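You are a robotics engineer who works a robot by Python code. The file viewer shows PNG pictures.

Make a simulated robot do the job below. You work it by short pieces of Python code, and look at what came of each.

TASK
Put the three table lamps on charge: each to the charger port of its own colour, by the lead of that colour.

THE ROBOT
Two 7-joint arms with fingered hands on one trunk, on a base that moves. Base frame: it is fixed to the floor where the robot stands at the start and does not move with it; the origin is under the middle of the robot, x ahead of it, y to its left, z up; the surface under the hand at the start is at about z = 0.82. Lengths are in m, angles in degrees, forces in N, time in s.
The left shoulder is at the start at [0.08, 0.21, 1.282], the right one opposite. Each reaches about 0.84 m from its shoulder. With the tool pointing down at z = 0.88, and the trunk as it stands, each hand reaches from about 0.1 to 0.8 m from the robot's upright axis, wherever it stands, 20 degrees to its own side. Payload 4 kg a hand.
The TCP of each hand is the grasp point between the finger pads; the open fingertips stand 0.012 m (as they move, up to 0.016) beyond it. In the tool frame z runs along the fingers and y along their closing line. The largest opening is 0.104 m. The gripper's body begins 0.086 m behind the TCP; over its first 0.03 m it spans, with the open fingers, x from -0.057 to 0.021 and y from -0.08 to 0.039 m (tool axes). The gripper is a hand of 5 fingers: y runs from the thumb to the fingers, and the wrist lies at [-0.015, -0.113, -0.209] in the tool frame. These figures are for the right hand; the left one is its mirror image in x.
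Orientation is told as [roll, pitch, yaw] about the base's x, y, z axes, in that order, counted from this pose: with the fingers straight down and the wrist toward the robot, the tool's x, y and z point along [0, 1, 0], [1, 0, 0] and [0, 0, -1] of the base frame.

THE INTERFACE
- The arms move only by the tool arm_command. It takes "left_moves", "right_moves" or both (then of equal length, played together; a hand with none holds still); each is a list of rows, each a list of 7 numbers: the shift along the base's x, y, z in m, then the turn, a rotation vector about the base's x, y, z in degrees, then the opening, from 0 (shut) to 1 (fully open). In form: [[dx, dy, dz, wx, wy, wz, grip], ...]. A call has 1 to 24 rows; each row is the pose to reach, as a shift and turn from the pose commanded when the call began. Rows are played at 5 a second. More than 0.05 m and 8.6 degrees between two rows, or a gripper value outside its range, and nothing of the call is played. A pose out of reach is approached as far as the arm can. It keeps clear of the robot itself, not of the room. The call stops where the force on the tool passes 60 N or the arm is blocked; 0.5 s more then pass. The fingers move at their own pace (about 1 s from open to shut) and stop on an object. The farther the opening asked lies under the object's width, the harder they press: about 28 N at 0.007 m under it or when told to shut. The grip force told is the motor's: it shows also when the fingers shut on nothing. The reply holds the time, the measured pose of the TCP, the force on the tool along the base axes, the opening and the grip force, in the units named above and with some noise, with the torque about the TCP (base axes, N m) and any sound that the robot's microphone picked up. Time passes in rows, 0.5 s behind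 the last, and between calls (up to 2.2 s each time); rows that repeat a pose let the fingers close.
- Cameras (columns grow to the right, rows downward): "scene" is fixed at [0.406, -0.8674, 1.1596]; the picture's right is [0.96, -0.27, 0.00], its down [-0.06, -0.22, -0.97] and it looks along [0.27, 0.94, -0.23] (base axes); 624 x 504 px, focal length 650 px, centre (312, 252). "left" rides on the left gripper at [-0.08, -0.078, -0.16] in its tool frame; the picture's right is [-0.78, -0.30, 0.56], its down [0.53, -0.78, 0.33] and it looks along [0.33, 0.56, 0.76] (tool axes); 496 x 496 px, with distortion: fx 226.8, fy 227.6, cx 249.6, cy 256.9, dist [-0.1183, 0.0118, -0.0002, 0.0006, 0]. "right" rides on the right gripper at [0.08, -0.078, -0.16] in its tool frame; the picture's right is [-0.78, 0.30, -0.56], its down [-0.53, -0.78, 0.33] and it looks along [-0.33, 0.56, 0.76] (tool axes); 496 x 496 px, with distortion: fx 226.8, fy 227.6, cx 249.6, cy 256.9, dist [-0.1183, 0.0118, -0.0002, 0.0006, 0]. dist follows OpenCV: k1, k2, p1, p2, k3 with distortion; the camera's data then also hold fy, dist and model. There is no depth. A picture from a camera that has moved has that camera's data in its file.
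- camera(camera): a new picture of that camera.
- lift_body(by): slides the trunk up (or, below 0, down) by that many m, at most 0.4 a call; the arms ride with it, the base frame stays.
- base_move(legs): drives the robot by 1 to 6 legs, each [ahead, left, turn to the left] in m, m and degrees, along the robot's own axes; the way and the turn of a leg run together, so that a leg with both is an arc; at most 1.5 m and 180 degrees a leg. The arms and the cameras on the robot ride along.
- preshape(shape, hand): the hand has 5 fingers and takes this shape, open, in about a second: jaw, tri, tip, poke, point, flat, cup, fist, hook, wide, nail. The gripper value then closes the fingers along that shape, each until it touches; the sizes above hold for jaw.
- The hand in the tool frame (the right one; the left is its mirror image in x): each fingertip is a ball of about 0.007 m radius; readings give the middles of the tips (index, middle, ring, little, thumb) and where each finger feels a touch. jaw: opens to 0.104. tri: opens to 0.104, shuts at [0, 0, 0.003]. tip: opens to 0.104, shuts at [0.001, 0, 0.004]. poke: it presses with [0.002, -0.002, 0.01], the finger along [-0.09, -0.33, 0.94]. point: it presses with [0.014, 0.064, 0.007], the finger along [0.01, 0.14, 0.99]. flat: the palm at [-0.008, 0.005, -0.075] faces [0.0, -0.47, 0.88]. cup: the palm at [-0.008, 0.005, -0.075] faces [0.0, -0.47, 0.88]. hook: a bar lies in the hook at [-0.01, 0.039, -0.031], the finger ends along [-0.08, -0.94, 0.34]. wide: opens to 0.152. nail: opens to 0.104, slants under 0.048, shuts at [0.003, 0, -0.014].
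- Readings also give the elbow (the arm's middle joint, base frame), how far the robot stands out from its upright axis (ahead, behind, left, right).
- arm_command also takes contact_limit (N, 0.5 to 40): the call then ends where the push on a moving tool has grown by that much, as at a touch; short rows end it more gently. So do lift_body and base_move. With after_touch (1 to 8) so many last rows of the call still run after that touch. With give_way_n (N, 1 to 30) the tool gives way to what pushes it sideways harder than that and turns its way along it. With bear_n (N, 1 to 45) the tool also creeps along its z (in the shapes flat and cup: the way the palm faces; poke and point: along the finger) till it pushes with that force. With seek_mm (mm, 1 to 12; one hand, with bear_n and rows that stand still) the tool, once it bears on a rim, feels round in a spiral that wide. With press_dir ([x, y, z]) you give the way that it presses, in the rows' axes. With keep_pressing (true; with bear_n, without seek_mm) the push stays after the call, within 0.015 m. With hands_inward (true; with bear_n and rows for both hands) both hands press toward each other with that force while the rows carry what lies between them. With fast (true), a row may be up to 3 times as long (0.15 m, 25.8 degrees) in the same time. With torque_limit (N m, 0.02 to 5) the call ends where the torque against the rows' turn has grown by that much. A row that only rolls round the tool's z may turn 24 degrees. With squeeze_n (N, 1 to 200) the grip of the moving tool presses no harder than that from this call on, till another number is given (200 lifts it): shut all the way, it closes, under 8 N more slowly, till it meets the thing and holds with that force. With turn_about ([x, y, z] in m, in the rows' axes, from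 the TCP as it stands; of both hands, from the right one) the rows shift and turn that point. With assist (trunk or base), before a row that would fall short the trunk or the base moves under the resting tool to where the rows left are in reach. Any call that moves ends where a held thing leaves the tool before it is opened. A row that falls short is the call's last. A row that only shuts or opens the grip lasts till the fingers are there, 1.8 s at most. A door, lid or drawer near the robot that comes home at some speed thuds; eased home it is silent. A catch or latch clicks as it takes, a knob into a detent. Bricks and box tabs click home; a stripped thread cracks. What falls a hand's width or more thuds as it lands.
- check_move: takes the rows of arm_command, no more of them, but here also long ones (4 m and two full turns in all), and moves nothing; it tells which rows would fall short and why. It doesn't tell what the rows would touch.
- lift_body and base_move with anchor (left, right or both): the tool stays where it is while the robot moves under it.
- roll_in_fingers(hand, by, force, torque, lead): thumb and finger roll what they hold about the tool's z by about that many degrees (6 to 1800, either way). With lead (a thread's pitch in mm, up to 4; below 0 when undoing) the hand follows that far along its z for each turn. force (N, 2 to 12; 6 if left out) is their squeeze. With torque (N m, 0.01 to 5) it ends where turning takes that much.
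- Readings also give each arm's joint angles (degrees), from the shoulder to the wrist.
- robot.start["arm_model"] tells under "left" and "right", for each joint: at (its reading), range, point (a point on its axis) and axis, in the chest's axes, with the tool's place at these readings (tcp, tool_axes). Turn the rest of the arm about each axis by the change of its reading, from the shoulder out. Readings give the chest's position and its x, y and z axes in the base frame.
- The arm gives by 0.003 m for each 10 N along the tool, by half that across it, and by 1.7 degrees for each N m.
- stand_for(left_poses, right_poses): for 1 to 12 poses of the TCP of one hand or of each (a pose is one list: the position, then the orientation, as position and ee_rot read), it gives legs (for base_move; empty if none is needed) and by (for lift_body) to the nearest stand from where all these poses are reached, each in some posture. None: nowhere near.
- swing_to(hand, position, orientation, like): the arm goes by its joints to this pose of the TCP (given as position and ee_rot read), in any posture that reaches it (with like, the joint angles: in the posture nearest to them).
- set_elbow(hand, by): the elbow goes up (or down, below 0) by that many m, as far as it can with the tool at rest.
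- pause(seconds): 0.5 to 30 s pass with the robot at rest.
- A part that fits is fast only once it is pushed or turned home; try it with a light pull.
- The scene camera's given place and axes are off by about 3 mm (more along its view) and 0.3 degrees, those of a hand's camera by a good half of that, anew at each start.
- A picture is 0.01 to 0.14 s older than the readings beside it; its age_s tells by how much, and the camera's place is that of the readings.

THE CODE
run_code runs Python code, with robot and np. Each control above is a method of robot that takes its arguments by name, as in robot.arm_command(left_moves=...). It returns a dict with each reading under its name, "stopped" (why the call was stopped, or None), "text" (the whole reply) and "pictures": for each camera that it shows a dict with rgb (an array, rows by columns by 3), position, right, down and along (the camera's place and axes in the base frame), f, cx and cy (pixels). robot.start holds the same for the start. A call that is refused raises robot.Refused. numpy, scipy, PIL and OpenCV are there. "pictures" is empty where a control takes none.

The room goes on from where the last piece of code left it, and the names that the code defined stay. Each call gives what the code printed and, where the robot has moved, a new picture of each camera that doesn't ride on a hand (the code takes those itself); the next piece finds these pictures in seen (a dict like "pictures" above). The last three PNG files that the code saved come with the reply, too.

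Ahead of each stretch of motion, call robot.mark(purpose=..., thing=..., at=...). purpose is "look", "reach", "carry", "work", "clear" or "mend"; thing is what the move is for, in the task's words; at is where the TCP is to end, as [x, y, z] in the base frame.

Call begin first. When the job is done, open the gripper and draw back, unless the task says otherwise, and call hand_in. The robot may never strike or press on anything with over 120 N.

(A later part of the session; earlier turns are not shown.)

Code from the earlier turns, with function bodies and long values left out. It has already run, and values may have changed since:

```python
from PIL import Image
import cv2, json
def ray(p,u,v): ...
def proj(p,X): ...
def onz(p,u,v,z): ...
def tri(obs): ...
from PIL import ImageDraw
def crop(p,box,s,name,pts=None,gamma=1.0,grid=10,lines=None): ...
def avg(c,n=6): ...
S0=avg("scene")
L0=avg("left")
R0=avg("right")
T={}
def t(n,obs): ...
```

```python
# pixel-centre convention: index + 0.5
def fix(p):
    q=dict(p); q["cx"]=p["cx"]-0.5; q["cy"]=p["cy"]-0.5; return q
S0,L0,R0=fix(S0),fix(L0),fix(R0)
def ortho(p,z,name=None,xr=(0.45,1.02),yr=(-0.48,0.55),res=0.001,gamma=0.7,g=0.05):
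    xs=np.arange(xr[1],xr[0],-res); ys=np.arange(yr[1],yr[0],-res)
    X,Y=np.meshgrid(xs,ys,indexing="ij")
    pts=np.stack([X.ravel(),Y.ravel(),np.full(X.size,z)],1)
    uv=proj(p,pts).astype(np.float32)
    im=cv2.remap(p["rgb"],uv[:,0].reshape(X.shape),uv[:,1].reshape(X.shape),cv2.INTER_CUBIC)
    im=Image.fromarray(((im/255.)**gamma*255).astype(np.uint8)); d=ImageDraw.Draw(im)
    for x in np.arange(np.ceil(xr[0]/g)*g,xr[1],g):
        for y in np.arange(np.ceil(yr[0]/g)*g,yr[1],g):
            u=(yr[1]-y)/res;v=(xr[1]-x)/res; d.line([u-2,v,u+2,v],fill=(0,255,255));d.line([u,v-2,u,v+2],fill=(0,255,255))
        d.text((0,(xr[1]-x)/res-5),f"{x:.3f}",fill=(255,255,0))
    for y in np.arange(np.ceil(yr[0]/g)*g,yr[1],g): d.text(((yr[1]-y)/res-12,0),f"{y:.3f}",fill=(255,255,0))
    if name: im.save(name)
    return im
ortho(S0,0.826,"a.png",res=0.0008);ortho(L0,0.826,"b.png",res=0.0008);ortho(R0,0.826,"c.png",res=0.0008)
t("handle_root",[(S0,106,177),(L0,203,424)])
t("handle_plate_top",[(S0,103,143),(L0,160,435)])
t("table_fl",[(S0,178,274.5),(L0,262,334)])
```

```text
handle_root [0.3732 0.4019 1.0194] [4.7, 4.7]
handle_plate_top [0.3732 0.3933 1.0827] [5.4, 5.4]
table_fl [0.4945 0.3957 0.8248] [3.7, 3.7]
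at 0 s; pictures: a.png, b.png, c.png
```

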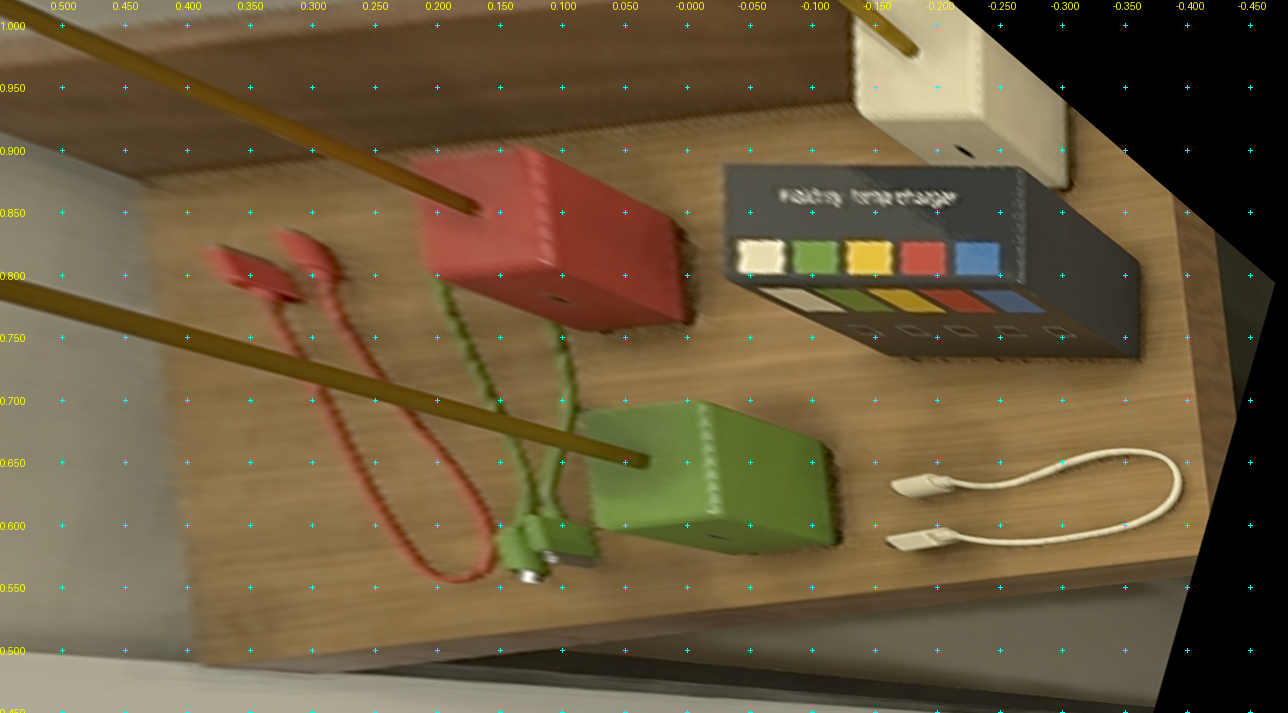

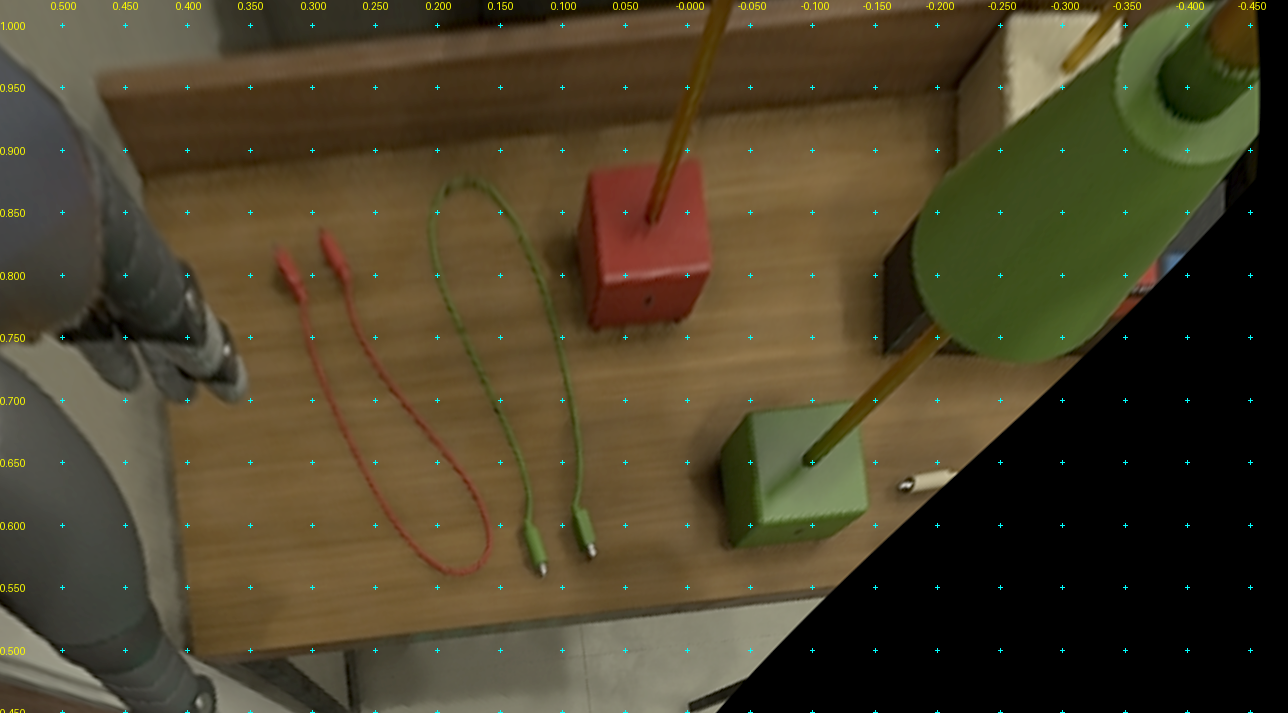

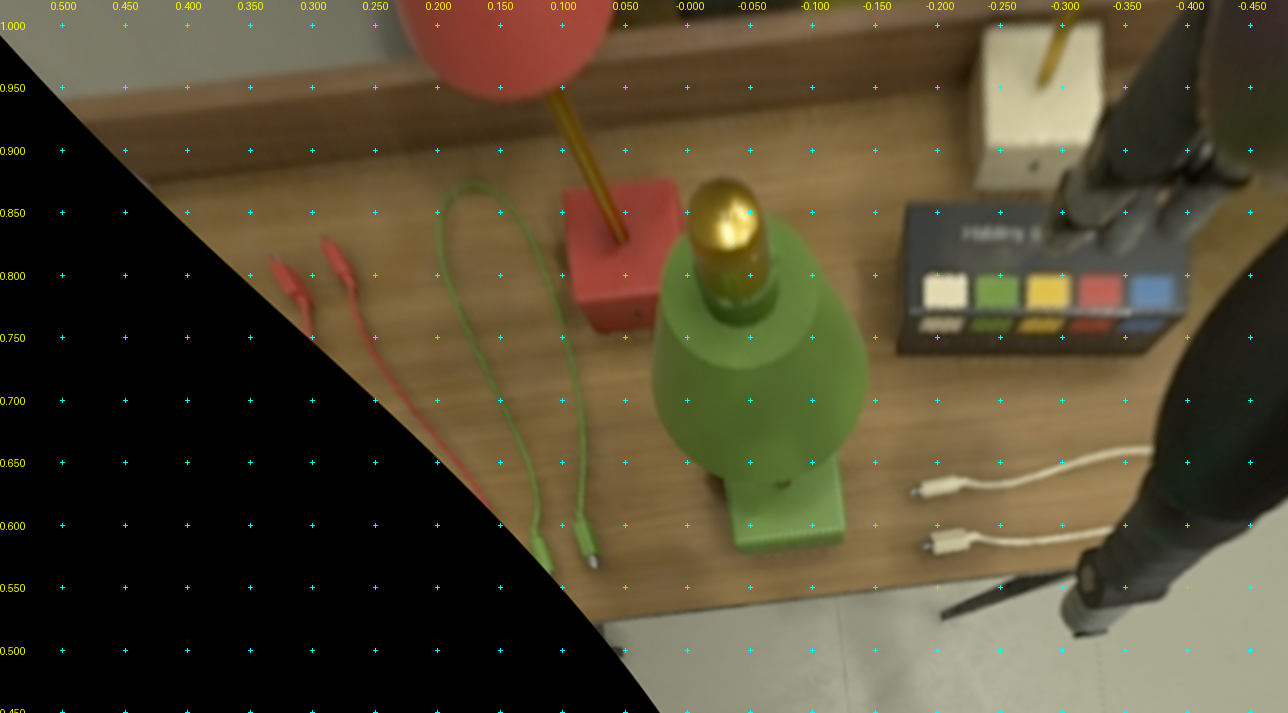

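```python
from scipy.spatial.transform import Rotation as Rot
from scipy.optimize import least_squares
AM=robot.start["arm_model"]
R00=np.array([[0,1,0],[1,0,0],[0,0,-1.]]).T
def rpy2R(e): return Rot.from_euler("xyz",e,degrees=True).as_matrix()@R00
def R2rpy(R): return Rot.from_matrix(R@R00.T).as_euler("xyz",degrees=True)
def rv(a,deg): 
    a=np.array(a,float); return Rot.from_rotvec(a/np.linalg.norm(a)*np.radians(deg)).as_matrix()
_A={h:dict(at=np.array(AM[h]["at"]),pt=np.array(AM[h]["point"]),ax=np.array([np.array(a)/np.linalg.norm(a) for a in AM[h]["axis"]]),tcp=np.array(AM[h]["tcp"]),R=Rot.from_matrix(np.array(AM[h]["tool_axes"]).T).as_matrix(),rng=np.array(AM[h]["range"])) for h in AM}
def rod(a,t):
    K=np.array([[0,-a[2],a[1]],[a[2],0,-a[0]],[-a[1],a[0],0]]); return np.eye(3)+np.sin(t)*K+(1-np.cos(t))*K@K
def fk(h,q,chest):
    # chest=(x,y,z,heading)
    A=_A[h]; R=rod([0,0,1],np.radians(chest[3])); p=np.array(chest[:3],float); pts=[];axs=[]
    for i in range(7):
        pts.append(R@A["pt"][i]+p); axs.append(R@A["ax"][i])
        Ri=rod(A["ax"][i],np.radians(q[i]-A["at"][i]))
        p=p+R@(A["pt"][i]-Ri@A["pt"][i]); R=R@Ri
    return R@A["tcp"]+p,R@A["R"],np.array(pts),np.array(axs)
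def ik(h,pos,R,chest,q0,it=60,margin=3):
    q=np.array(q0,float);rng=_A[h]["rng"]
    for k in range(it):
        p,Rc,pts,axs=fk(h,q,chest)
        e=np.r_[pos-p,0.3*Rot.from_matrix(R@Rc.T).as_rotvec()]
        if np.linalg.norm(e)<2e-4: return q,True
        J=np.r_[np.cross(axs,p-pts).T,0.3*axs.T]
        free=np.ones(7,bool)
        for _ in range(3):
            Jf=J*free
            dq=np.degrees(Jf.T@np.linalg.solve(Jf@Jf.T+1e-3*np.eye(6),e))
            bad=((q<=rng[:,0]+margin+1e-6)&(dq<0))|((q>=rng[:,1]-margin-1e-6)&(dq>0))
            if not (bad&free).any(): break
            free&=~bad
        m=np.abs(dq).max()
        if m>15:dq*=15/m
        q=np.clip(q+dq,rng[:,0]+margin,rng[:,1]-margin)
    return q,False
def graspR(h,az,tau,roll=0,inward=True,pitch=0):
    # plug axis azimuth az; tool z leans by tau toward the tip; roll about the plug axis
    a=np.array([np.cos(np.radians(az)),np.sin(np.radians(az)),0]);n=np.array([0,0,1.]);l=np.cross(n,a)
    y=l if (h=="right")==inward else -l
    z=np.sin(np.radians(tau))*a-np.cos(np.radians(tau))*n
    R=np.stack([np.cross(y,z),y,z],1)
    return rv(l,pitch)@rv(a,roll)@R
rs=np.random.RandomState(0)
def sols(h,pos,R,chest,n=25):
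    out=[];rng=_A[h]["rng"]
    for k in range(n):
        q0=rs.uniform(rng[:,0]*0.7,rng[:,1]*0.7); q0[1]=rs.uniform(10,90);q0[3]=rs.uniform(30,110)
        q,ok=ik(h,np.array(pos),R,chest,q0)
        if ok: out.append(q)
    return out
for ch in [(0.18,-0.1,1.28,0),(0.18,-0.2,1.38,10)]:
  print(ch)
  for n,h,pos,R in [("w pick","right",(0.628,-0.198,0.835),graspR("right",97,22)),("w lamp","right",(0.85,-0.265,0.85),graspR("right",0,22)),("port","right",(0.72,-0.191,0.846),graspR("right",0,35))]:
    S=sols(h,pos,R,ch,14); print(n,R2rpy(R).round(),len(S))
    for q in S[:8]: print("   ",q.round(),fk(h,q,ch)[2][3].round(2))
```

```text
(0.18, -0.1, 1.28, 0)
w pick [ -22.    0. -173.] 8
    [-22.  77. 136.  38.  64.  94. -27.] [ 0.53 -0.19  1.23]
    [-20.  79. 143.  39.  57.  92. -26.] [ 0.53 -0.2   1.24]
    [ -29.   60.   85.   38.  -62. -112.  153.] [ 0.47 -0.17  1.13]
    [ -21.   78.  141.   39. -121.  -92.  154.] [ 0.53 -0.19  1.23]
    [   9.   76. -131.   39.  -36.   86.    2.] [ 0.54 -0.37  1.22]
    [ -29.   60.   85.   38.  -62. -112.  153.] [ 0.47 -0.17  1.13]
    [-20.  79. 144.  38.  56.  92. -26.] [ 0.53 -0.2   1.24]
    [  13.   69. -112.   38.  -57.   92.    7.] [ 0.53 -0.39  1.18]
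w lamp [-22.   0.  90.] 12
    [   1.   57.   31.   22.   17.  -71. -123.] [ 0.5 -0.3  1.1]
    [   4.   56.   18.   22. -151.   70.   59.] [ 0.49 -0.32  1.1 ]
    [  15.   75. -142.   22.    8.   49.   51.] [ 0.54 -0.4   1.22]
    [  -0.   58.   40.   22.    9.  -71. -125.] [ 0.5  -0.3   1.11]
    [  19.   69. -105.   22.  -37.   51.   61.] [ 0.52 -0.42  1.18]
    [ -4.  63.  76.  22. 158.  71.  48.] [ 0.52 -0.27  1.14]
    [  19.   62.  -70.   22.  106.  -57. -114.] [ 0.5  -0.41  1.14]
    [   3.   56.   23.   22.   24.  -70. -122.] [ 0.5  -0.31  1.1 ]
port [-35.   0.  90.] 11
    [  49.   32.  -78.   79. -119.   46.   90.] [ 0.34 -0.44  1.02]
    [ -44.   68.  119.   79.  -20.  -77. -169.] [ 0.45 -0.1   1.18]
    [  35.   20.  -48.   79.   50.  -57. -100.] [ 0.32 -0.37  0.99]
    [-28.  85. 144.  79. 138.  65. -10.] [ 0.52 -0.16  1.27]
    [ -35.   19.   46.   79.   31.  -71. -118.] [ 0.32 -0.25  0.99]
    [ -16.   15.   20.   79.   37.  -68. -113.] [ 0.31 -0.29  0.99]
    [ -38.   20.   50.   79.   30.  -72. -120.] [ 0.32 -0.24  0.99]
    [ -15.   15.   18.   79.   38.  -67. -112.] [ 0.31 -0.29  0.99]
(0.18, -0.2, 1.38, 10)
w pick [ -22.    0. -173.] 8
    [  -3.   59. -143.   14.  -16.   83.   -3.] [ 0.56 -0.35  1.24]
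    [  -0.   50.  -59.   14. -102.   92.    2.] [ 0.52 -0.37  1.18]
    [  1.  54. -91.  14. -70.  88.   2.] [ 0.54 -0.37  1.2 ]
    [  -8.   47.    5.   14. -161.   97.   -2.] [ 0.49 -0.33  1.16]
    [   1.   55. -101.   14.  -60.   87.    1.] [ 0.54 -0.37  1.21]
    [  1.  55. -96.  14. -65.  87.   2.] [ 0.54 -0.37  1.21]
    [-16.  55.  99.  14. -70. -92. 169.] [ 0.51 -0.27  1.21]
    [-13.  59. 143.  14.  64.  87. -11.] [ 0.53 -0.28  1.24]
w lamp [-22.   0.  90.] 14
    [   3.   53.   56.   10.    1.  -53. -130.] [ 0.52 -0.35  1.19]
    [  10.   51.  -20.   10. -112.   49.   56.] [ 0.51 -0.4   1.18]
    [  12.   60. -144.   10.   17.   43.   48.] [ 0.56 -0.41  1.25]
    [ 12.  52. -40.  10. -93.  48.  56.] [ 0.52 -0.42  1.18]
    [  13.   53.  -54.   10.  100.  -46. -124.] [ 0.52 -0.42  1.19]
    [  12.   60. -143.   10.   16.   43.   48.] [ 0.56 -0.41  1.24]
    [  2.  55.  80.  10. 158.  52.  47.] [ 0.53 -0.34  1.21]
    [   3.   59.  121.   10.  -61.  -50. -136.] [ 0.55 -0.34  1.23]
port [-35.   0.  90.] 12
    [ -32.   12.   34.   65.   39.  -45. -117.] [ 0.32 -0.35  1.08]
    [ -54.   42.  107.   65.   10.  -59. -153.] [ 0.36 -0.2   1.16]
    [ -45.   15.   54.   65.   36.  -48. -122.] [ 0.32 -0.33  1.09]
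    [ -53.   20.   69.   65. -149.   51.   53.] [ 0.32 -0.3   1.1 ]
    [   7.   11.  -16.   65.   45.  -40. -108.] [ 0.33 -0.4   1.08]
    [  10.   11.  -20.   65. -134.   40.   72.] [ 0.33 -0.4   1.08]
    [   5.   11.  -14.   65.   45.  -40. -109.] [ 0.33 -0.4   1.08]
    [  44.   39. -102.   65.   58.  -15.  -67.] [ 0.44 -0.52  1.15]
at 0 s; pictures: none, as the robot has not moved
```

```python
S0=fix(avg("scene",12));L0=fix(avg("left",12));R0=fix(avg("right",12))
def multi(items,name,cols=3):
    ims=[]
    for i,it in enumerate(items):
        p,box,s=it[:3]; kw=it[3] if len(it)>3 else {}
        kw.setdefault("gamma",0.8);kw.setdefault("grid",5)
        crop(p,box,s,"_t.jpg",**kw); ims.append(Image.open("_t.jpg").copy())
    w=max(i.width for i in ims);h=max(i.height for i in ims);rows=(len(ims)+cols-1)//cols
    M=Image.new("RGB",(w*min(cols,len(ims)),h*rows))
    for i,im in enumerate(ims): M.paste(im,((i%cols)*w,(i//cols)*h))
    M.save(name)
multi([(S0,(286,374,322,410),18),(S0,(322,372,358,408),18),(R0,(162,304,198,340),18),(R0,(168,282,204,318),18)],"a.png",2)
multi([(S0,(228,295,272,331),15),(L0,(350,197,394,237),15),(S0,(320,255,364,291),15),(L0,(232,185,276,221),15)],"b.png",2)
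```

```text
at 0 s; pictures: a.png, b.png
```

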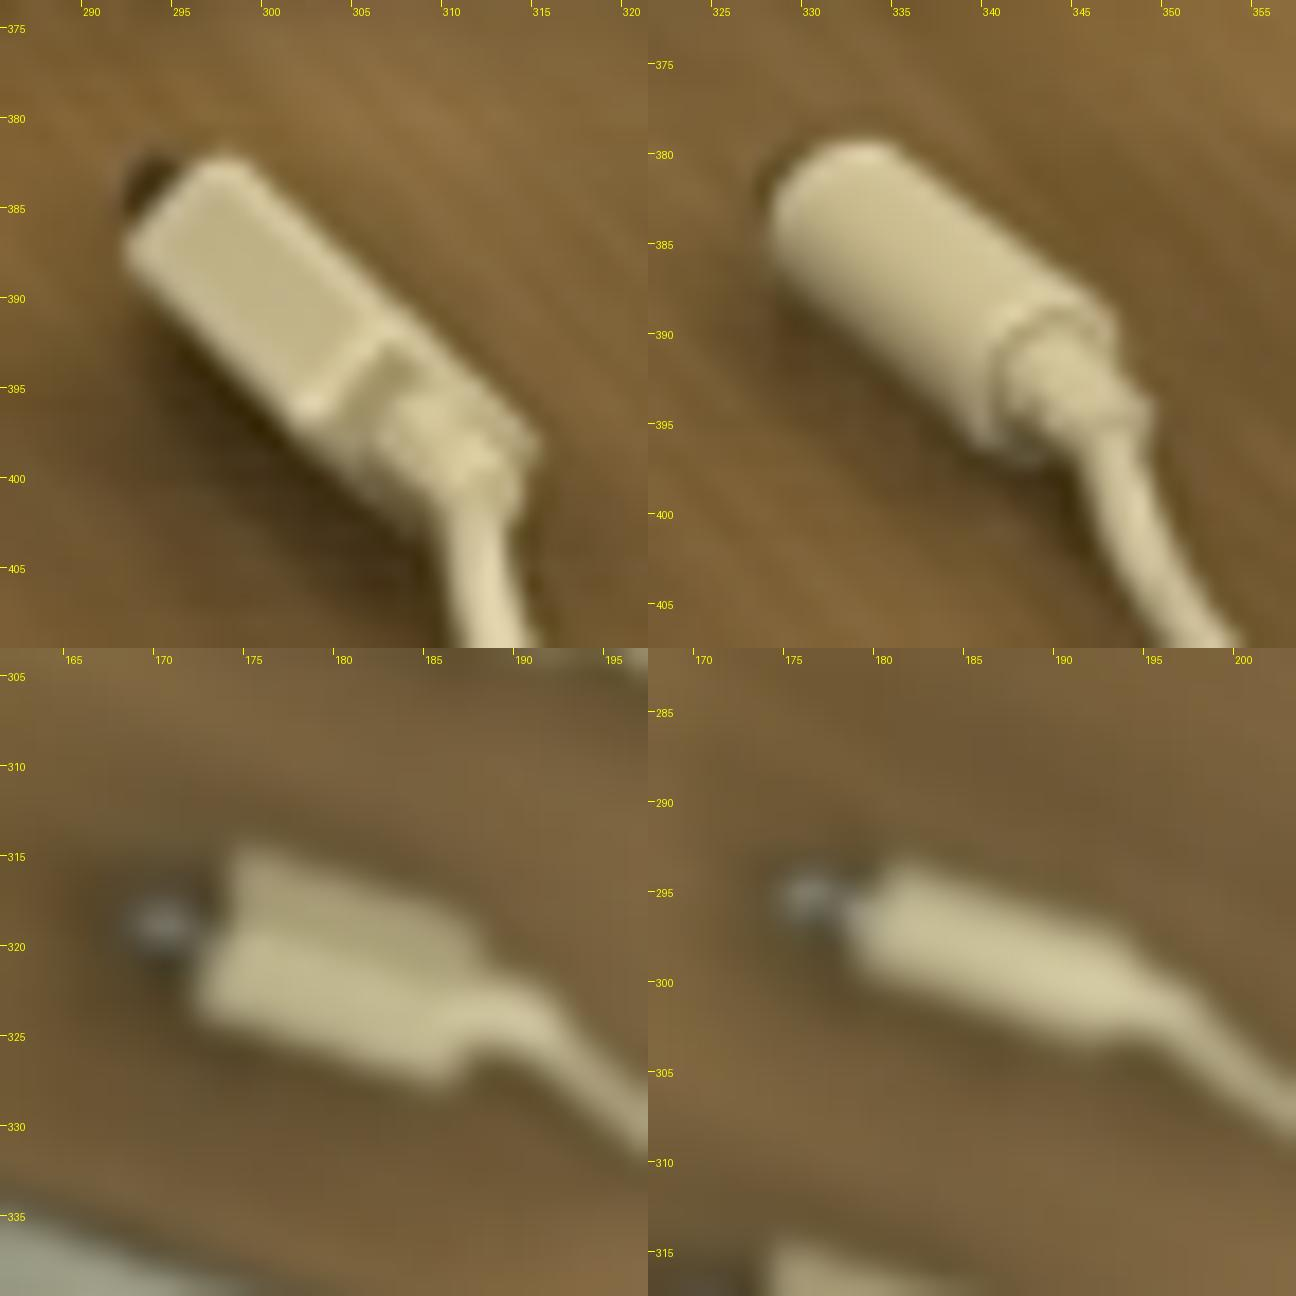

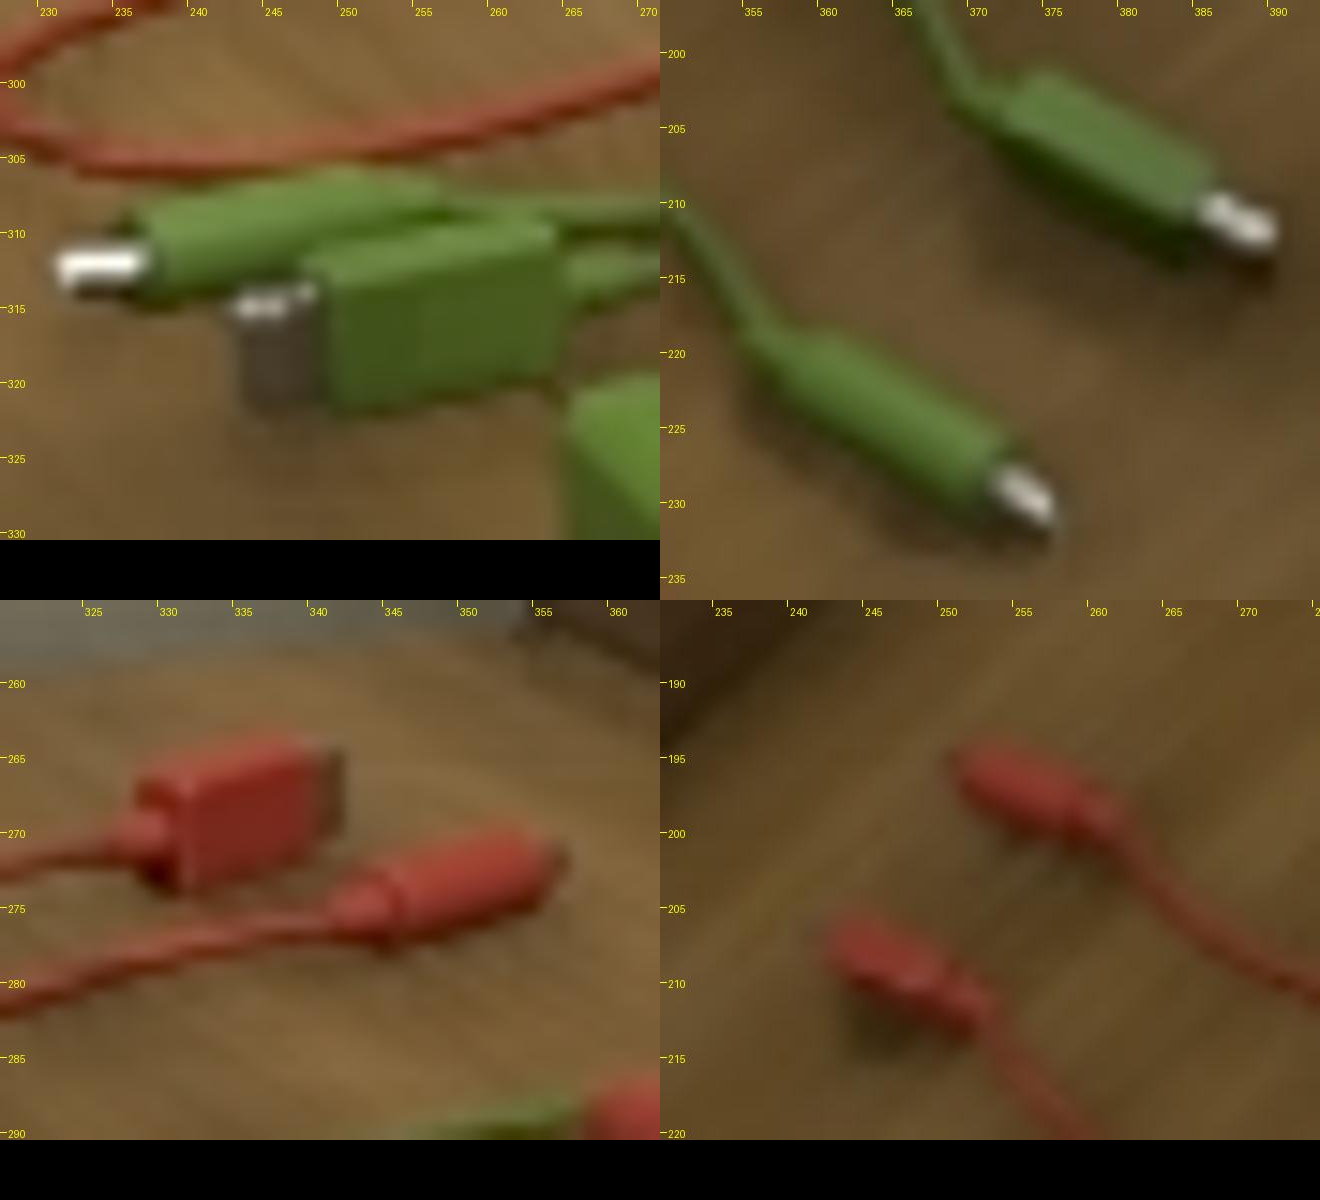

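```python
ZT=0.826
LAMP={"g":np.array([0.621,-0.075]),"r":np.array([0.798,0.041]),"w":np.array([0.908,-0.265])}
def d_lamp(P,c):
    r=np.linalg.norm(P[:,:2]-c,axis=1); z=P[:,2]
    def box(r,z,R,z0,z1): return np.hypot(np.maximum(r-R,0),np.maximum(np.maximum(z0-z,z-z1),0))
    d=[box(r,z,0.05-0.021*k/4,1.004+0.0145*k,1.004+0.0145*(k+1)) for k in range(4)]
    d+= [box(r,z,0.013,1.06,1.098),box(r,z,0.006,0.86,1.01)]
    return np.min(d,0)
def d_box(P,c,hs,yaw):
    Q=(P-np.array(c))@rv([0,0,1],yaw); return np.linalg.norm(np.maximum(np.abs(Q)-np.array(hs),0),axis=1)
nw=np.array([-np.sin(np.radians(6.3)),np.cos(np.radians(6.3)),0])
def env(P):
    D={"lamp_"+k:d_lamp(P,c) for k,c in LAMP.items()}
    D["wall"]=-(P-np.array([0.49,0.395,0]))@nw
    D["handle"]=d_box(P,(0.315,0.365,1.02),(0.07,0.035,0.015),6.3)
    D["charger"]=d_box(P,(0.772,-0.2625,0.853),(0.038,0.098,0.028),0)
    for k,yw in (("g",6),("r",8),("w",0)): D["base_"+k]=d_box(P,(*LAMP[k],0.847),(0.043,0.045,0.021),yw)
    D["table"]=d_box(P,(0.735,0.015,0.81),(0.2,0.405,0.016),6.3)
    D["rail"]=d_box(P,(0.932,0.037,0.85),(0.01,0.405,0.03),6.3)
    return D
HS=np.array([[-0.015,-0.045,-0.125,0.045],[-0.015,-0.075,-0.16,0.047],[0.08,-0.078,-0.16,0.028],[0.04,-0.078,-0.16,0.03],[-0.035,-0.005,-0.09,0.024],[0.0,-0.005,-0.09,0.024],[-0.04,0.02,-0.06,0.018],[0.005,0.025,-0.06,0.018],[0,-0.04,-0.075,0.02]])
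def hand_sph(h,p,R):
    H=HS.copy()
    if h=="left": H[:,0]*=-1
    return p+H[:,:3]@R.T,H[:,3]
def arm_sph(h,q,chest):
    p,R,pts,axs=fk(h,q,chest); C,r=hand_sph(h,p,R); C=list(C);r=list(r);nm=["hand"]*len(r)
    for a,b,ra,rb,n,k in [(pts[1],pts[3],0.06,0.06,"upper",5),(pts[3],pts[5],0.056,0.045,"fore",8),(pts[5],pts[6],0.047,0.047,"wrist",3)]:
        for s in np.linspace(0,1,k): C.append(a+(b-a)*s);r.append(ra+(rb-ra)*s);nm.append(n)
    return np.array(C),np.array(r),nm
def clear(h,q,chest):
    C,r,nm=arm_sph(h,q,chest);D=env(C)
    best=min((float((d-r).min()),k,nm[int((d-r).argmin())]) for k,d in D.items())
    return round(best[0],3),best[1],best[2]
QS={h:np.array(robot.start[h+"_joint angles"]) for h in ("left","right")}
def std_sols(h,pos,R,ch):
    out=[]
    sg=1
    for q3 in (-80,-50,-20,10):
      for q7 in (-140,0,140):
        q0=np.array([10,40,q3,60,20,-80,q7]); q,ok=ik(h,np.array(pos),R,ch,q0,it=40)
        if ok and q[5]<0: out.append(q);break
    return out
poses=[("w pick","right",(0.628,-0.198,0.835),graspR("right",97,22)),("w lamp","right",(0.85,-0.265,0.85),graspR("right",0,22)),("port w","right",(0.72,-0.191,0.846),graspR("right",0,30)),
 ("L w pick","left",(0.628,-0.198,0.835),graspR("left",97,22)),("L w lamp","left",(0.85,-0.265,0.85),graspR("left",0,22))]
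for ch in [(0.22,-0.3,1.33,15),(0.2,-0.4,1.33,20),(0.22,-0.45,1.38,0)]:
  print(ch)
  for n,h,pos,R in poses:
    print(" ",n)
    for q in std_sols(h,pos,R,ch): print("   ",q.round(),fk(h,q,ch)[2][3].round(2),clear(h,q,ch))
```

```text
(0.22, -0.3, 1.33, 15)
  w pick
    [   3.   43.  -51.   40.   70.  -95. -155.] [ 0.54 -0.46  1.1 ] (0.045, 'table', 'hand')
    [  -1.   40.  -37.   40.   60.  -98. -157.] [ 0.53 -0.44  1.09] (0.045, 'table', 'hand')
    [  -7.   38.  -22.   40.   48. -102. -159.] [ 0.51 -0.43  1.08] (0.045, 'table', 'hand')
    [ -14.   37.   -4.   40.   35. -105. -162.] [ 0.5  -0.4   1.08] (0.045, 'table', 'hand')
  w lamp
    [ 16.  36. -32.  49.  52. -52. -90.] [ 0.51 -0.5   1.08] (0.008, 'charger', 'hand')
    [ 10.  34. -17.  49.  45. -55. -93.] [ 0.5  -0.47  1.07] (0.008, 'charger', 'hand')
    [  1.  33.   1.  49.  37. -58. -97.] [ 0.49 -0.45  1.07] (0.008, 'charger', 'hand')
    [  -8.   34.   19.   49.   28.  -61. -102.] [ 0.49 -0.42  1.07] (0.008, 'charger', 'hand')
  port w
    [ 17.  12. -43.  77.  26. -43. -69.] [ 0.4  -0.5   1.03] (0.02, 'charger', 'hand')
    [  5.  11. -27.  77.  26. -44. -73.] [ 0.39 -0.49  1.03] (0.02, 'charger', 'hand')
    [ -9.  10. -10.  77.  25. -45. -76.] [ 0.38 -0.47  1.03] (0.02, 'charger', 'hand')
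    [-25.  10.   9.  77.  24. -46. -80.] [ 0.37 -0.46  1.03] (0.02, 'charger', 'hand')
  L w pick
    [  1.  28. -78.  74. -15. -83.  62.] [ 0.37 -0.02  1.06] (0.045, 'table', 'hand')
    [-22.  15. -36.  74. -33. -77.  48.] [ 0.3  -0.07  1.04] (0.045, 'table', 'hand')
    [-33.  13. -22.  74. -36. -75.  45.] [ 0.29 -0.09  1.03] (0.045, 'table', 'hand')
    [-47.  12.  -4.  74. -40. -74.  43.] [ 0.28 -0.1   1.03] (0.045, 'table', 'hand')
  L w lamp
(0.2, -0.4, 1.33, 20)
  w pick
    [ -16.   57.  -42.    8.   76.  -88. -163.] [ 0.55 -0.44  1.16] (0.045, 'table', 'hand')
    [ -16.   57.  -31.    8.   64.  -88. -163.] [ 0.54 -0.44  1.15] (0.045, 'table', 'hand')
    [ -17.   57.  -17.    8.   51.  -89. -163.] [ 0.54 -0.43  1.15] (0.045, 'table', 'hand')
    [ -18.   56.   -2.    7.   37.  -90. -164.] [ 0.53 -0.42  1.15] (0.045, 'table', 'hand')
  w lamp
    [  7.  43. -30.  36.  52. -44. -83.] [ 0.53 -0.54  1.1 ] (0.008, 'charger', 'hand')
    [  2.  42. -15.  36.  44. -46. -87.] [ 0.52 -0.52  1.09] (0.008, 'charger', 'hand')
    [ -4.  41.   1.  36.  34. -49. -91.] [ 0.51 -0.5   1.09] (0.008, 'charger', 'hand')
    [-10.  42.  19.  36.  24. -51. -96.] [ 0.5  -0.47  1.1 ] (0.008, 'charger', 'hand')
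  port w
    [  1.  24. -38.  63.  19. -37. -50.] [ 0.45 -0.55  1.05] (0.02, 'charger', 'hand')
    [ -7.  22. -24.  63.  18. -38. -56.] [ 0.43 -0.53  1.05] (0.02, 'charger', 'hand')
    [-18.  21.  -8.  63.  16. -40. -62.] [ 0.42 -0.52  1.04] (0.02, 'charger', 'hand')
    [-30.  21.  11.  63.  14. -41. -69.] [ 0.4  -0.5   1.04] (0.02, 'charger', 'hand')
  L w pick
    [ 17.  27. -81.  76. -15. -72.  49.] [ 0.3  -0.08  1.06] (0.045, 'table', 'hand')
    [-12.  12. -31.  76. -31. -65.  32.] [ 0.25 -0.16  1.03] (0.045, 'table', 'hand')
    [-25.  11. -14.  76. -34. -63.  29.] [ 0.24 -0.18  1.03] (0.045, 'table', 'hand')
    [-42.  11.   6.  76. -37. -62.  26.] [ 0.23 -0.19  1.03] (0.045, 'table', 'hand')
  L w lamp
(0.22, -0.45, 1.38, 0)
  w pick
  w lamp
  port w
    [-45.  51. -31.   7.  53. -13. -73.] [ 0.46 -0.51  1.18] (0.02, 'charger', 'hand')
    [-46.  51. -21.   7.  46. -13. -75.] [ 0.46 -0.51  1.18] (0.02, 'charger', 'hand')
    [-46.  51. -10.   7.  37. -14. -77.] [ 0.45 -0.5   1.18] (0.02, 'charger', 'hand')
    [-47.  51.   4.   7.  26. -14. -80.] [ 0.45 -0.5   1.18] (0.02, 'charger', 'hand')
  L w pick
    [  89.   23. -126.   85.  -25.  -61.   52.] [ 0.28 -0.11  1.11] (0.045, 'table', 'hand')
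    [ 34. -12. -34.  85. -40. -44.  18.] [ 0.23 -0.27  1.09] (0.045, 'table', 'hand')
    [ 11. -10. -16.  85. -38. -47.  23.] [ 0.23 -0.25  1.09] (0.045, 'table', 'hand')
    [-10.  -9.   1.  85. -37. -49.  27.] [ 0.23 -0.23  1.09] (0.045, 'table', 'hand')
  L w lamp
    [  12.   53.  -26.    7.   75.  -56. -134.] [ 0.52 -0.18  1.19] (0.008, 'charger', 'hand')
    [  11.   53.  -12.    7.   62.  -57. -134.] [ 0.52 -0.19  1.18] (0.008, 'charger', 'hand')
    [  10.   53.    3.    7.   47.  -58. -135.] [ 0.52 -0.2   1.18] (0.008, 'charger', 'hand')
    [   9.   53.   19.    7.   32.  -58. -136.] [ 0.52 -0.21  1.19] (0.008, 'charger', 'hand')
at 0 s; pictures: none, as the robot has not moved
```

```python
robot.mark(purpose="reach",thing="round plug of the white lead",at=[0.628,-0.198,0.835])
r=robot.preshape(shape="nail",hand="right"); print(r["text"])
S1=fix(avg("scene",4));R1=fix(avg("right",4))
crop(S1,(190,20,380,200),5,"a.png",gamma=0.6)
crop(R1,(180,180,400,420),4,"b.png",gamma=0.6)
```

```text
clock: 0.9
left_position: [0.4557, 0.2628, 1.0722]
left_ee_rot: [0.0, 0.0, 0.0]
left_force: [-0.4, -0.4, -0.5]
left_torque: [-0.01, -0.01, 0.03]
left_width: 0.1037
left_grip_force: 0.1
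left_shape: jaw
left_fingertips: [[-0.007, 0.0574, 0.0025], [0.0103, 0.0593, 0.004], [0.028, 0.0603, 0.0009], [0.043, 0.0569, -0.019], [0.0004, -0.0592, 0.0017]]
left_joint angles: [22.9, 30.6, -9.6, 119.7, 13.8, -112.7, -3.5]
left_elbow: [0.2053, 0.2662, 1.0127]
right_position: [0.5686, -0.1869, 1.0848]
right_ee_rot: [0.0, 0.2, 0.0]
right_force: [0.7, 0.1, -0.2]
right_torque: [-0.03, -0.03, 0.0]
right_width: 0.1032
right_grip_force: 0.1
right_shape: nail
right_fingertips: [[-0.0001, 0.0573, 0.0034], [-0.0089, -0.004, -0.0418], [-0.0251, -0.0079, -0.0493], [-0.0361, -0.0088, -0.0561], [0.0001, -0.0585, 0.0021]]
right_joint angles: [17.8, 47.6, -26.0, 95.7, 15.0, -101.3, 15.0]
right_elbow: [0.2748, -0.2773, 1.0672]
trunk travel left (down, up): [-0.657, 0.183]
robot x, y, heading: [-0.0015, -0.0014, -0.1]
stands out: [0.636, 0.27, 0.325, 0.343]
chest position: [0.0031, -0.0004, 1.2816]
chest axes: [[1.0, 0.0, -0.0026], [0.0, 1.0, -0.0001], [0.0026, 0.0001, 1.0]]
at 1 s; pictures: scene, a.png, b.png
```

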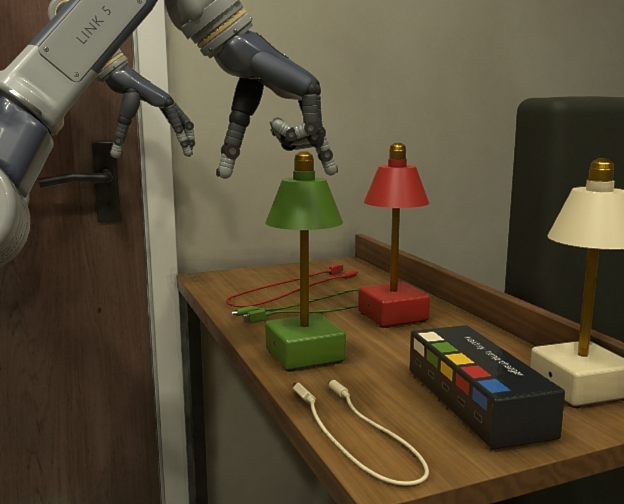

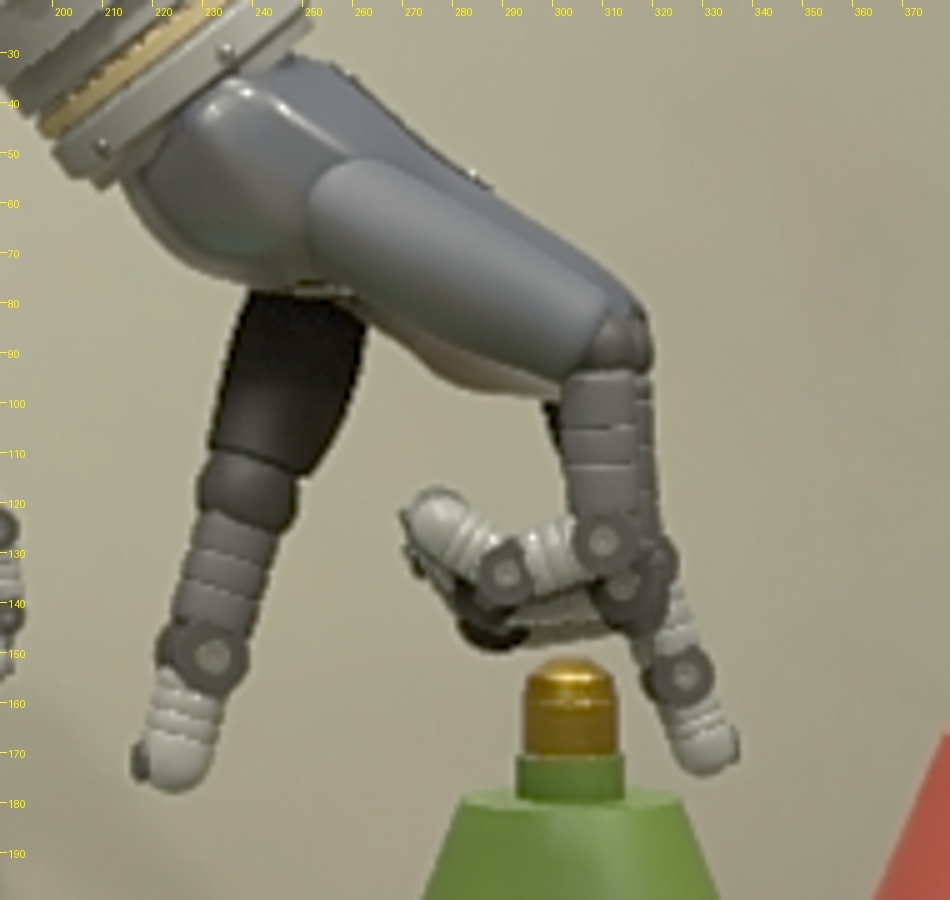

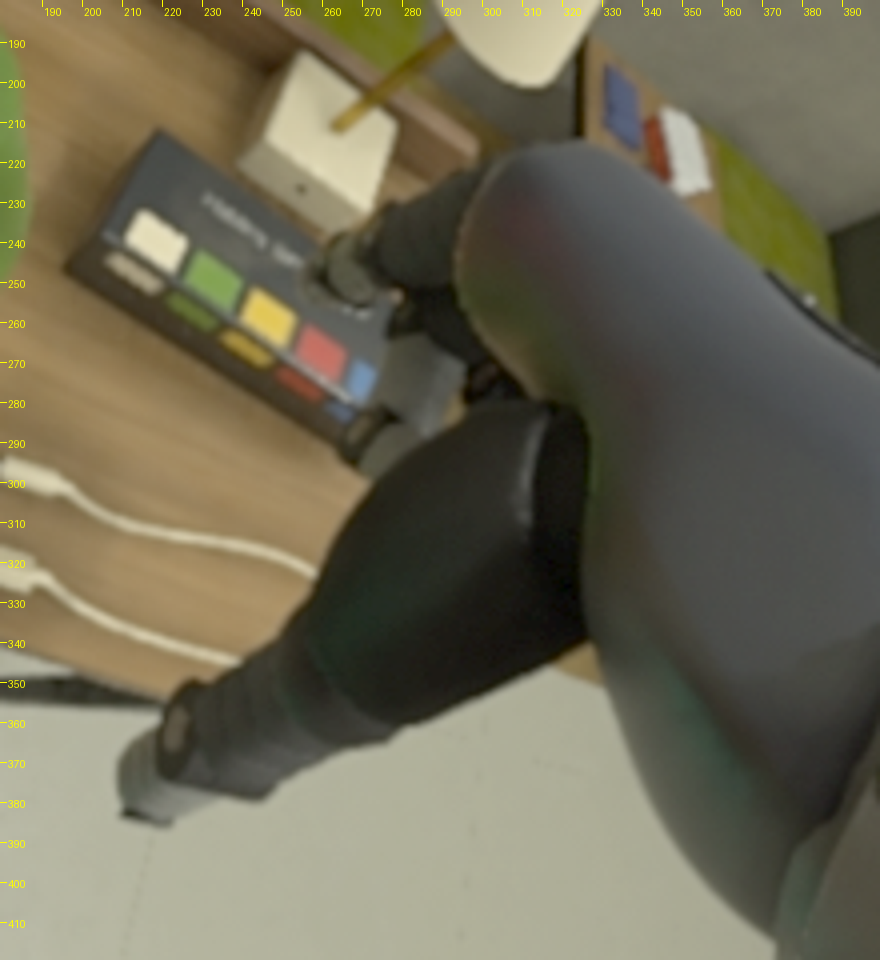

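```python
print("right leg foot",onz(R0,163,352,0.0),"left leg foot",onz(L0,348,338,0.0), onz(L0,462,240,0.0))
for z in (0.2,0.25,0.3,0.35):
    print(z,[onz(R0,*uv,z)[:2] for uv in [(82,467),(62,410),(8,385)]],[onz(L0,*uv,z)[:2] for uv in [(422,425),(438,368),(490,342)]])
def tips(r,h):
    R=rpy2R(r[h+"_ee_rot"]); return np.array(r[h+"_position"])+np.array(r[h+"_fingertips"])@R.T
print(proj(S1,tips(r,"right")[[0,4]]),"seen (330.2,167.6),(224.3,171.2)")
print(proj(R1,tips(r,"right")[[0,4]]))
print(proj(S1,tips(r,"left")))
print(proj(L0,tips(r,"left")))
multi([(S1,(100,130,205,170),10,dict(pts=proj(S1,tips(r,"left")),gamma=0.6)),(L0,(195,225,300,265),10,dict(pts=proj(L0,tips(r,"left")),gamma=0.6)),(L0,(215,345,320,385),10,dict(pts=proj(L0,tips(r,"left")),gamma=0.6))],"a.png",1)
multi([(R1,(240,230,290,270),12,dict(pts=proj(R1,tips(r,"right")),gamma=0.6)),(R1,(195,355,245,395),12,dict(pts=proj(R1,tips(r,"right")),gamma=0.6)),(S1,(205,150,255,190),12,dict(pts=proj(S1,tips(r,"right")),gamma=0.6)),(S1,(305,150,355,190),12,dict(pts=proj(S1,tips(r,"right")),gamma=0.6))],"b.png",2)
```

```text
right leg foot [ 0.5998 -0.396   0.    ] left leg foot [0.5202 0.3816 0.    ] [ 0.6594 -0.3113  0.    ]
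0.2 [array([ 0.0981, -0.2557]), array([ 0.2507, -0.1075]), array([0.2491, 0.0911])] [array([0.116 , 0.2534]), array([0.2644, 0.112 ]), array([ 0.2616, -0.0826])]
0.25 [array([ 0.1169, -0.2486]), array([ 0.2621, -0.1075]), array([0.2606, 0.0816])] [array([0.1286, 0.25  ]), array([0.2699, 0.1155]), array([ 0.2672, -0.0697])]
0.3 [array([ 0.1356, -0.2415]), array([ 0.2736, -0.1075]), array([0.2722, 0.0721])] [array([0.1413, 0.2466]), array([0.2754, 0.1189]), array([ 0.2728, -0.0568])]
0.35 [array([ 0.1544, -0.2344]), array([ 0.285 , -0.1075]), array([0.2837, 0.0626])] [array([0.154 , 0.2432]), array([0.2809, 0.1224]), array([ 0.2784, -0.0438])]
[[334.8663 172.9824]
 [229.7768 174.6432]] seen (330.2,167.6),(224.3,171.2)
[[259.0423 248.9193]
 [217.2923 367.578 ]]
[[191.1332 154.1436]
 [191.2832 154.2079]
 [190.7734 151.6062]
 [187.4915 139.5874]
 [119.4676 154.8738]]
[[242.731  242.8184]
 [230.0273 251.483 ]
 [215.2055 259.0117]
 [191.5964 263.2675]
 [279.6523 368.3324]]
at 1 s; pictures: a.png, b.png
```

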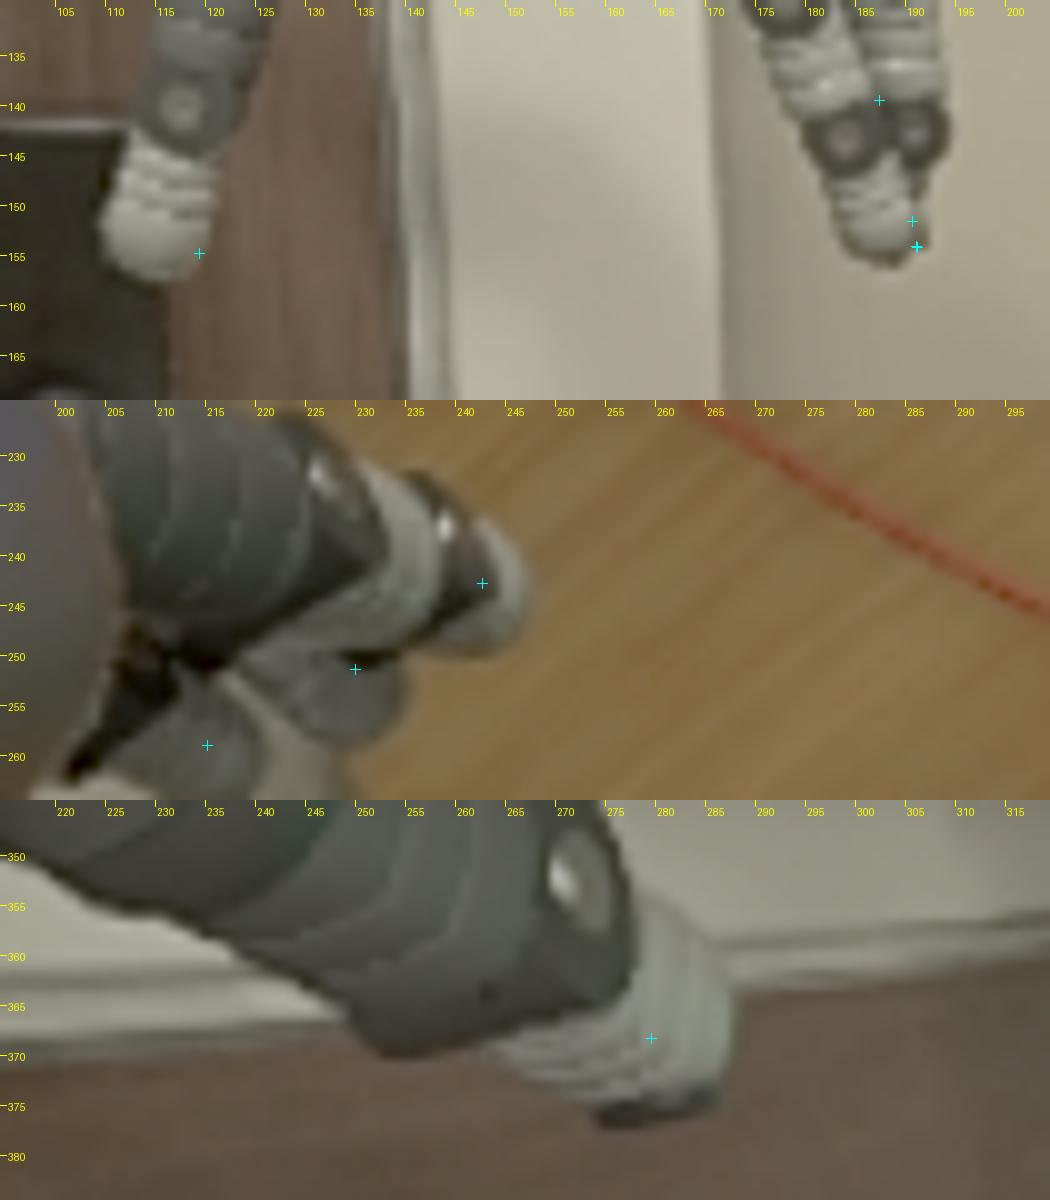

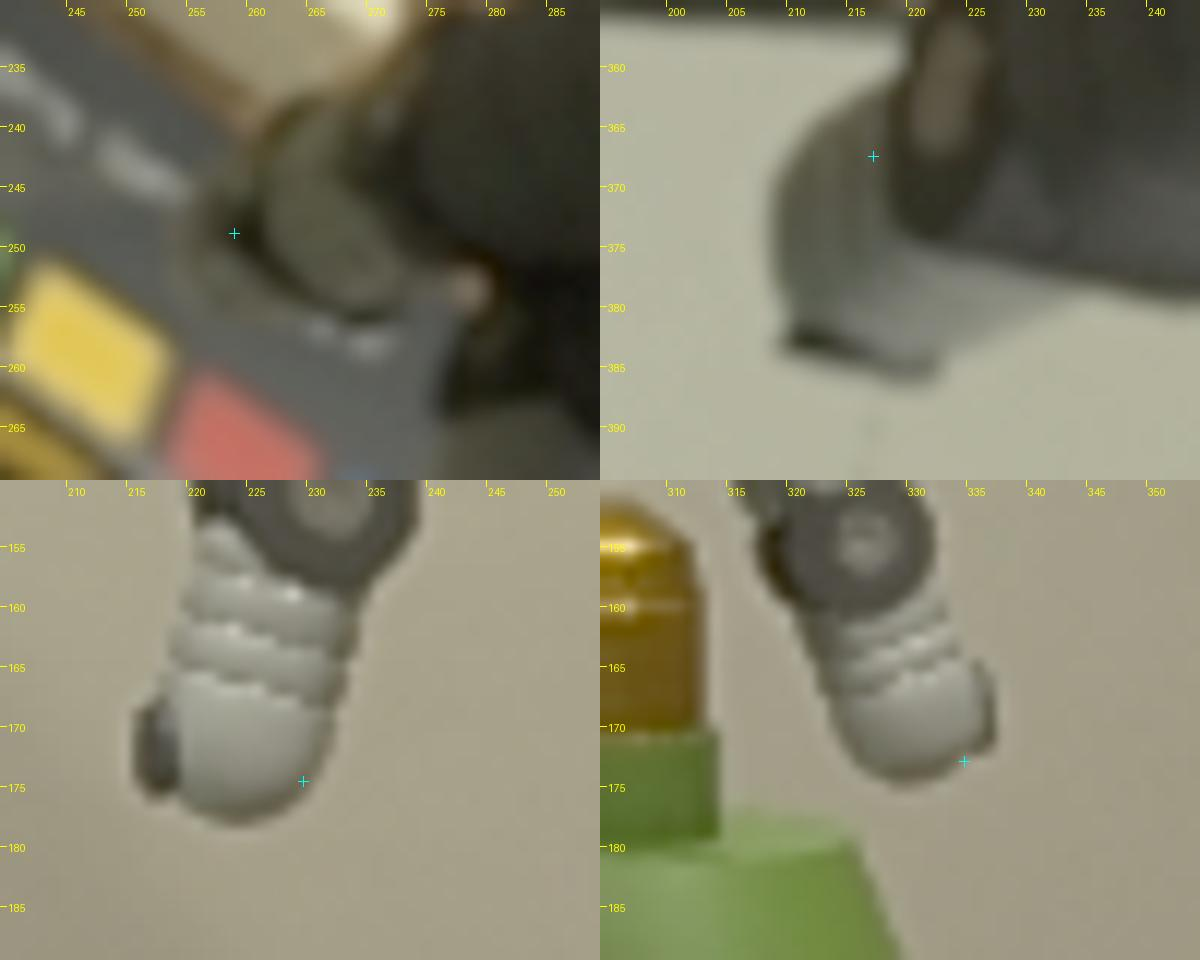

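```python
LOG=[]
def show(r,h=("right",),full=False):
    global last
    last=r
    print("t",r["clock"],"stopped:",r["stopped"])
    for s in h:
        print(" ",s,"pos",r[s+"_position"],"rot",r[s+"_ee_rot"],"F",r[s+"_force"],"T",r[s+"_torque"],"w",r[s+"_width"],"gf",r[s+"_grip_force"])
        print("   q",r[s+"_joint angles"],"elbow",r[s+"_elbow"],"tips",r[s+"_fingertips"][0],r[s+"_fingertips"][4])
    known=("clock","left_","right_","trunk travel","robot x","stands out","chest")
    for l in r["text"].split("\n"):
        if not l.startswith(known) or "touch" in l: print("  >",l)
    if full: print(" base",r["robot x, y, heading"],"chest",r["chest position"],r["trunk travel left (down, up)"])
r_start=r
r=robot.lift_body(by=0.06); show(r,("left","right"),True)
th=np.radians(18);V=np.array([[np.sin(th),-(1-np.cos(th))],[1-np.cos(th),np.sin(th)]])/th
leg=np.linalg.solve(V,[0.21,-0.32]);print(leg)
r=robot.base_move(legs=[[float(leg[0]),float(leg[1]),18]]); show(r,("left","right"),True)
```

```text
t 2.2 stopped: None
  left pos [0.453, 0.2624, 1.1326] rot [0.0, 0.0, 0.0] F [-0.3, 0.9, 0.1] T [-0.02, 0.01, 0.05] w 0.1037 gf 0.0
   q [22.8, 30.5, -9.3, 119.8, 13.7, -112.7, -3.7] elbow [0.204, 0.2634, 1.0714] tips [-0.007, 0.0574, 0.0025] [0.0004, -0.0592, 0.0017]
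  right pos [0.5689, -0.188, 1.1449] rot [0.0, 0.2, 0.0] F [-0.6, -0.4, -0.2] T [0.01, 0.0, 0.0] w 0.104 gf 0.1
   q [18.0, 47.4, -26.2, 95.8, 15.0, -101.1, 15.0] elbow [0.2753, -0.2794, 1.1264] tips [0.0002, 0.057, 0.0021] [0.0002, -0.0605, 0.0016]
 base [-0.0015, -0.0014, -0.1] chest [0.0023, 0.0007, 1.3429] [-0.717, 0.123]
[ 0.158  -0.3504]
t 5.1 stopped: None
  left pos [0.5596, 0.0752, 1.1322] rot [0.1, 0.1, 17.8] F [-0.9, -0.2, 0.0] T [0.0, -0.02, 0.02] w 0.1037 gf 0.1
   q [22.8, 30.5, -9.3, 119.8, 13.7, -112.7, -3.7] elbow [0.3188, -0.0025, 1.0729] tips [-0.007, 0.0574, 0.0025] [0.0004, -0.0592, 0.0017]
  right pos [0.8088, -0.317, 1.1452] rot [0.0, 0.2, 18.1] F [0.2, -0.3, -0.1] T [0.0, -0.01, -0.02] w 0.104 gf 0.1
   q [17.9, 47.4, -26.1, 95.7, 15.1, -101.2, 15.0] elbow [0.5562, -0.4981, 1.1255] tips [0.0002, 0.057, 0.0021] [0.0002, -0.0605, 0.0016]
 base [0.208, -0.3154, 18.0] chest [0.2133, -0.3152, 1.3422] [-0.717, 0.123]
at 5 s; pictures: scene
```

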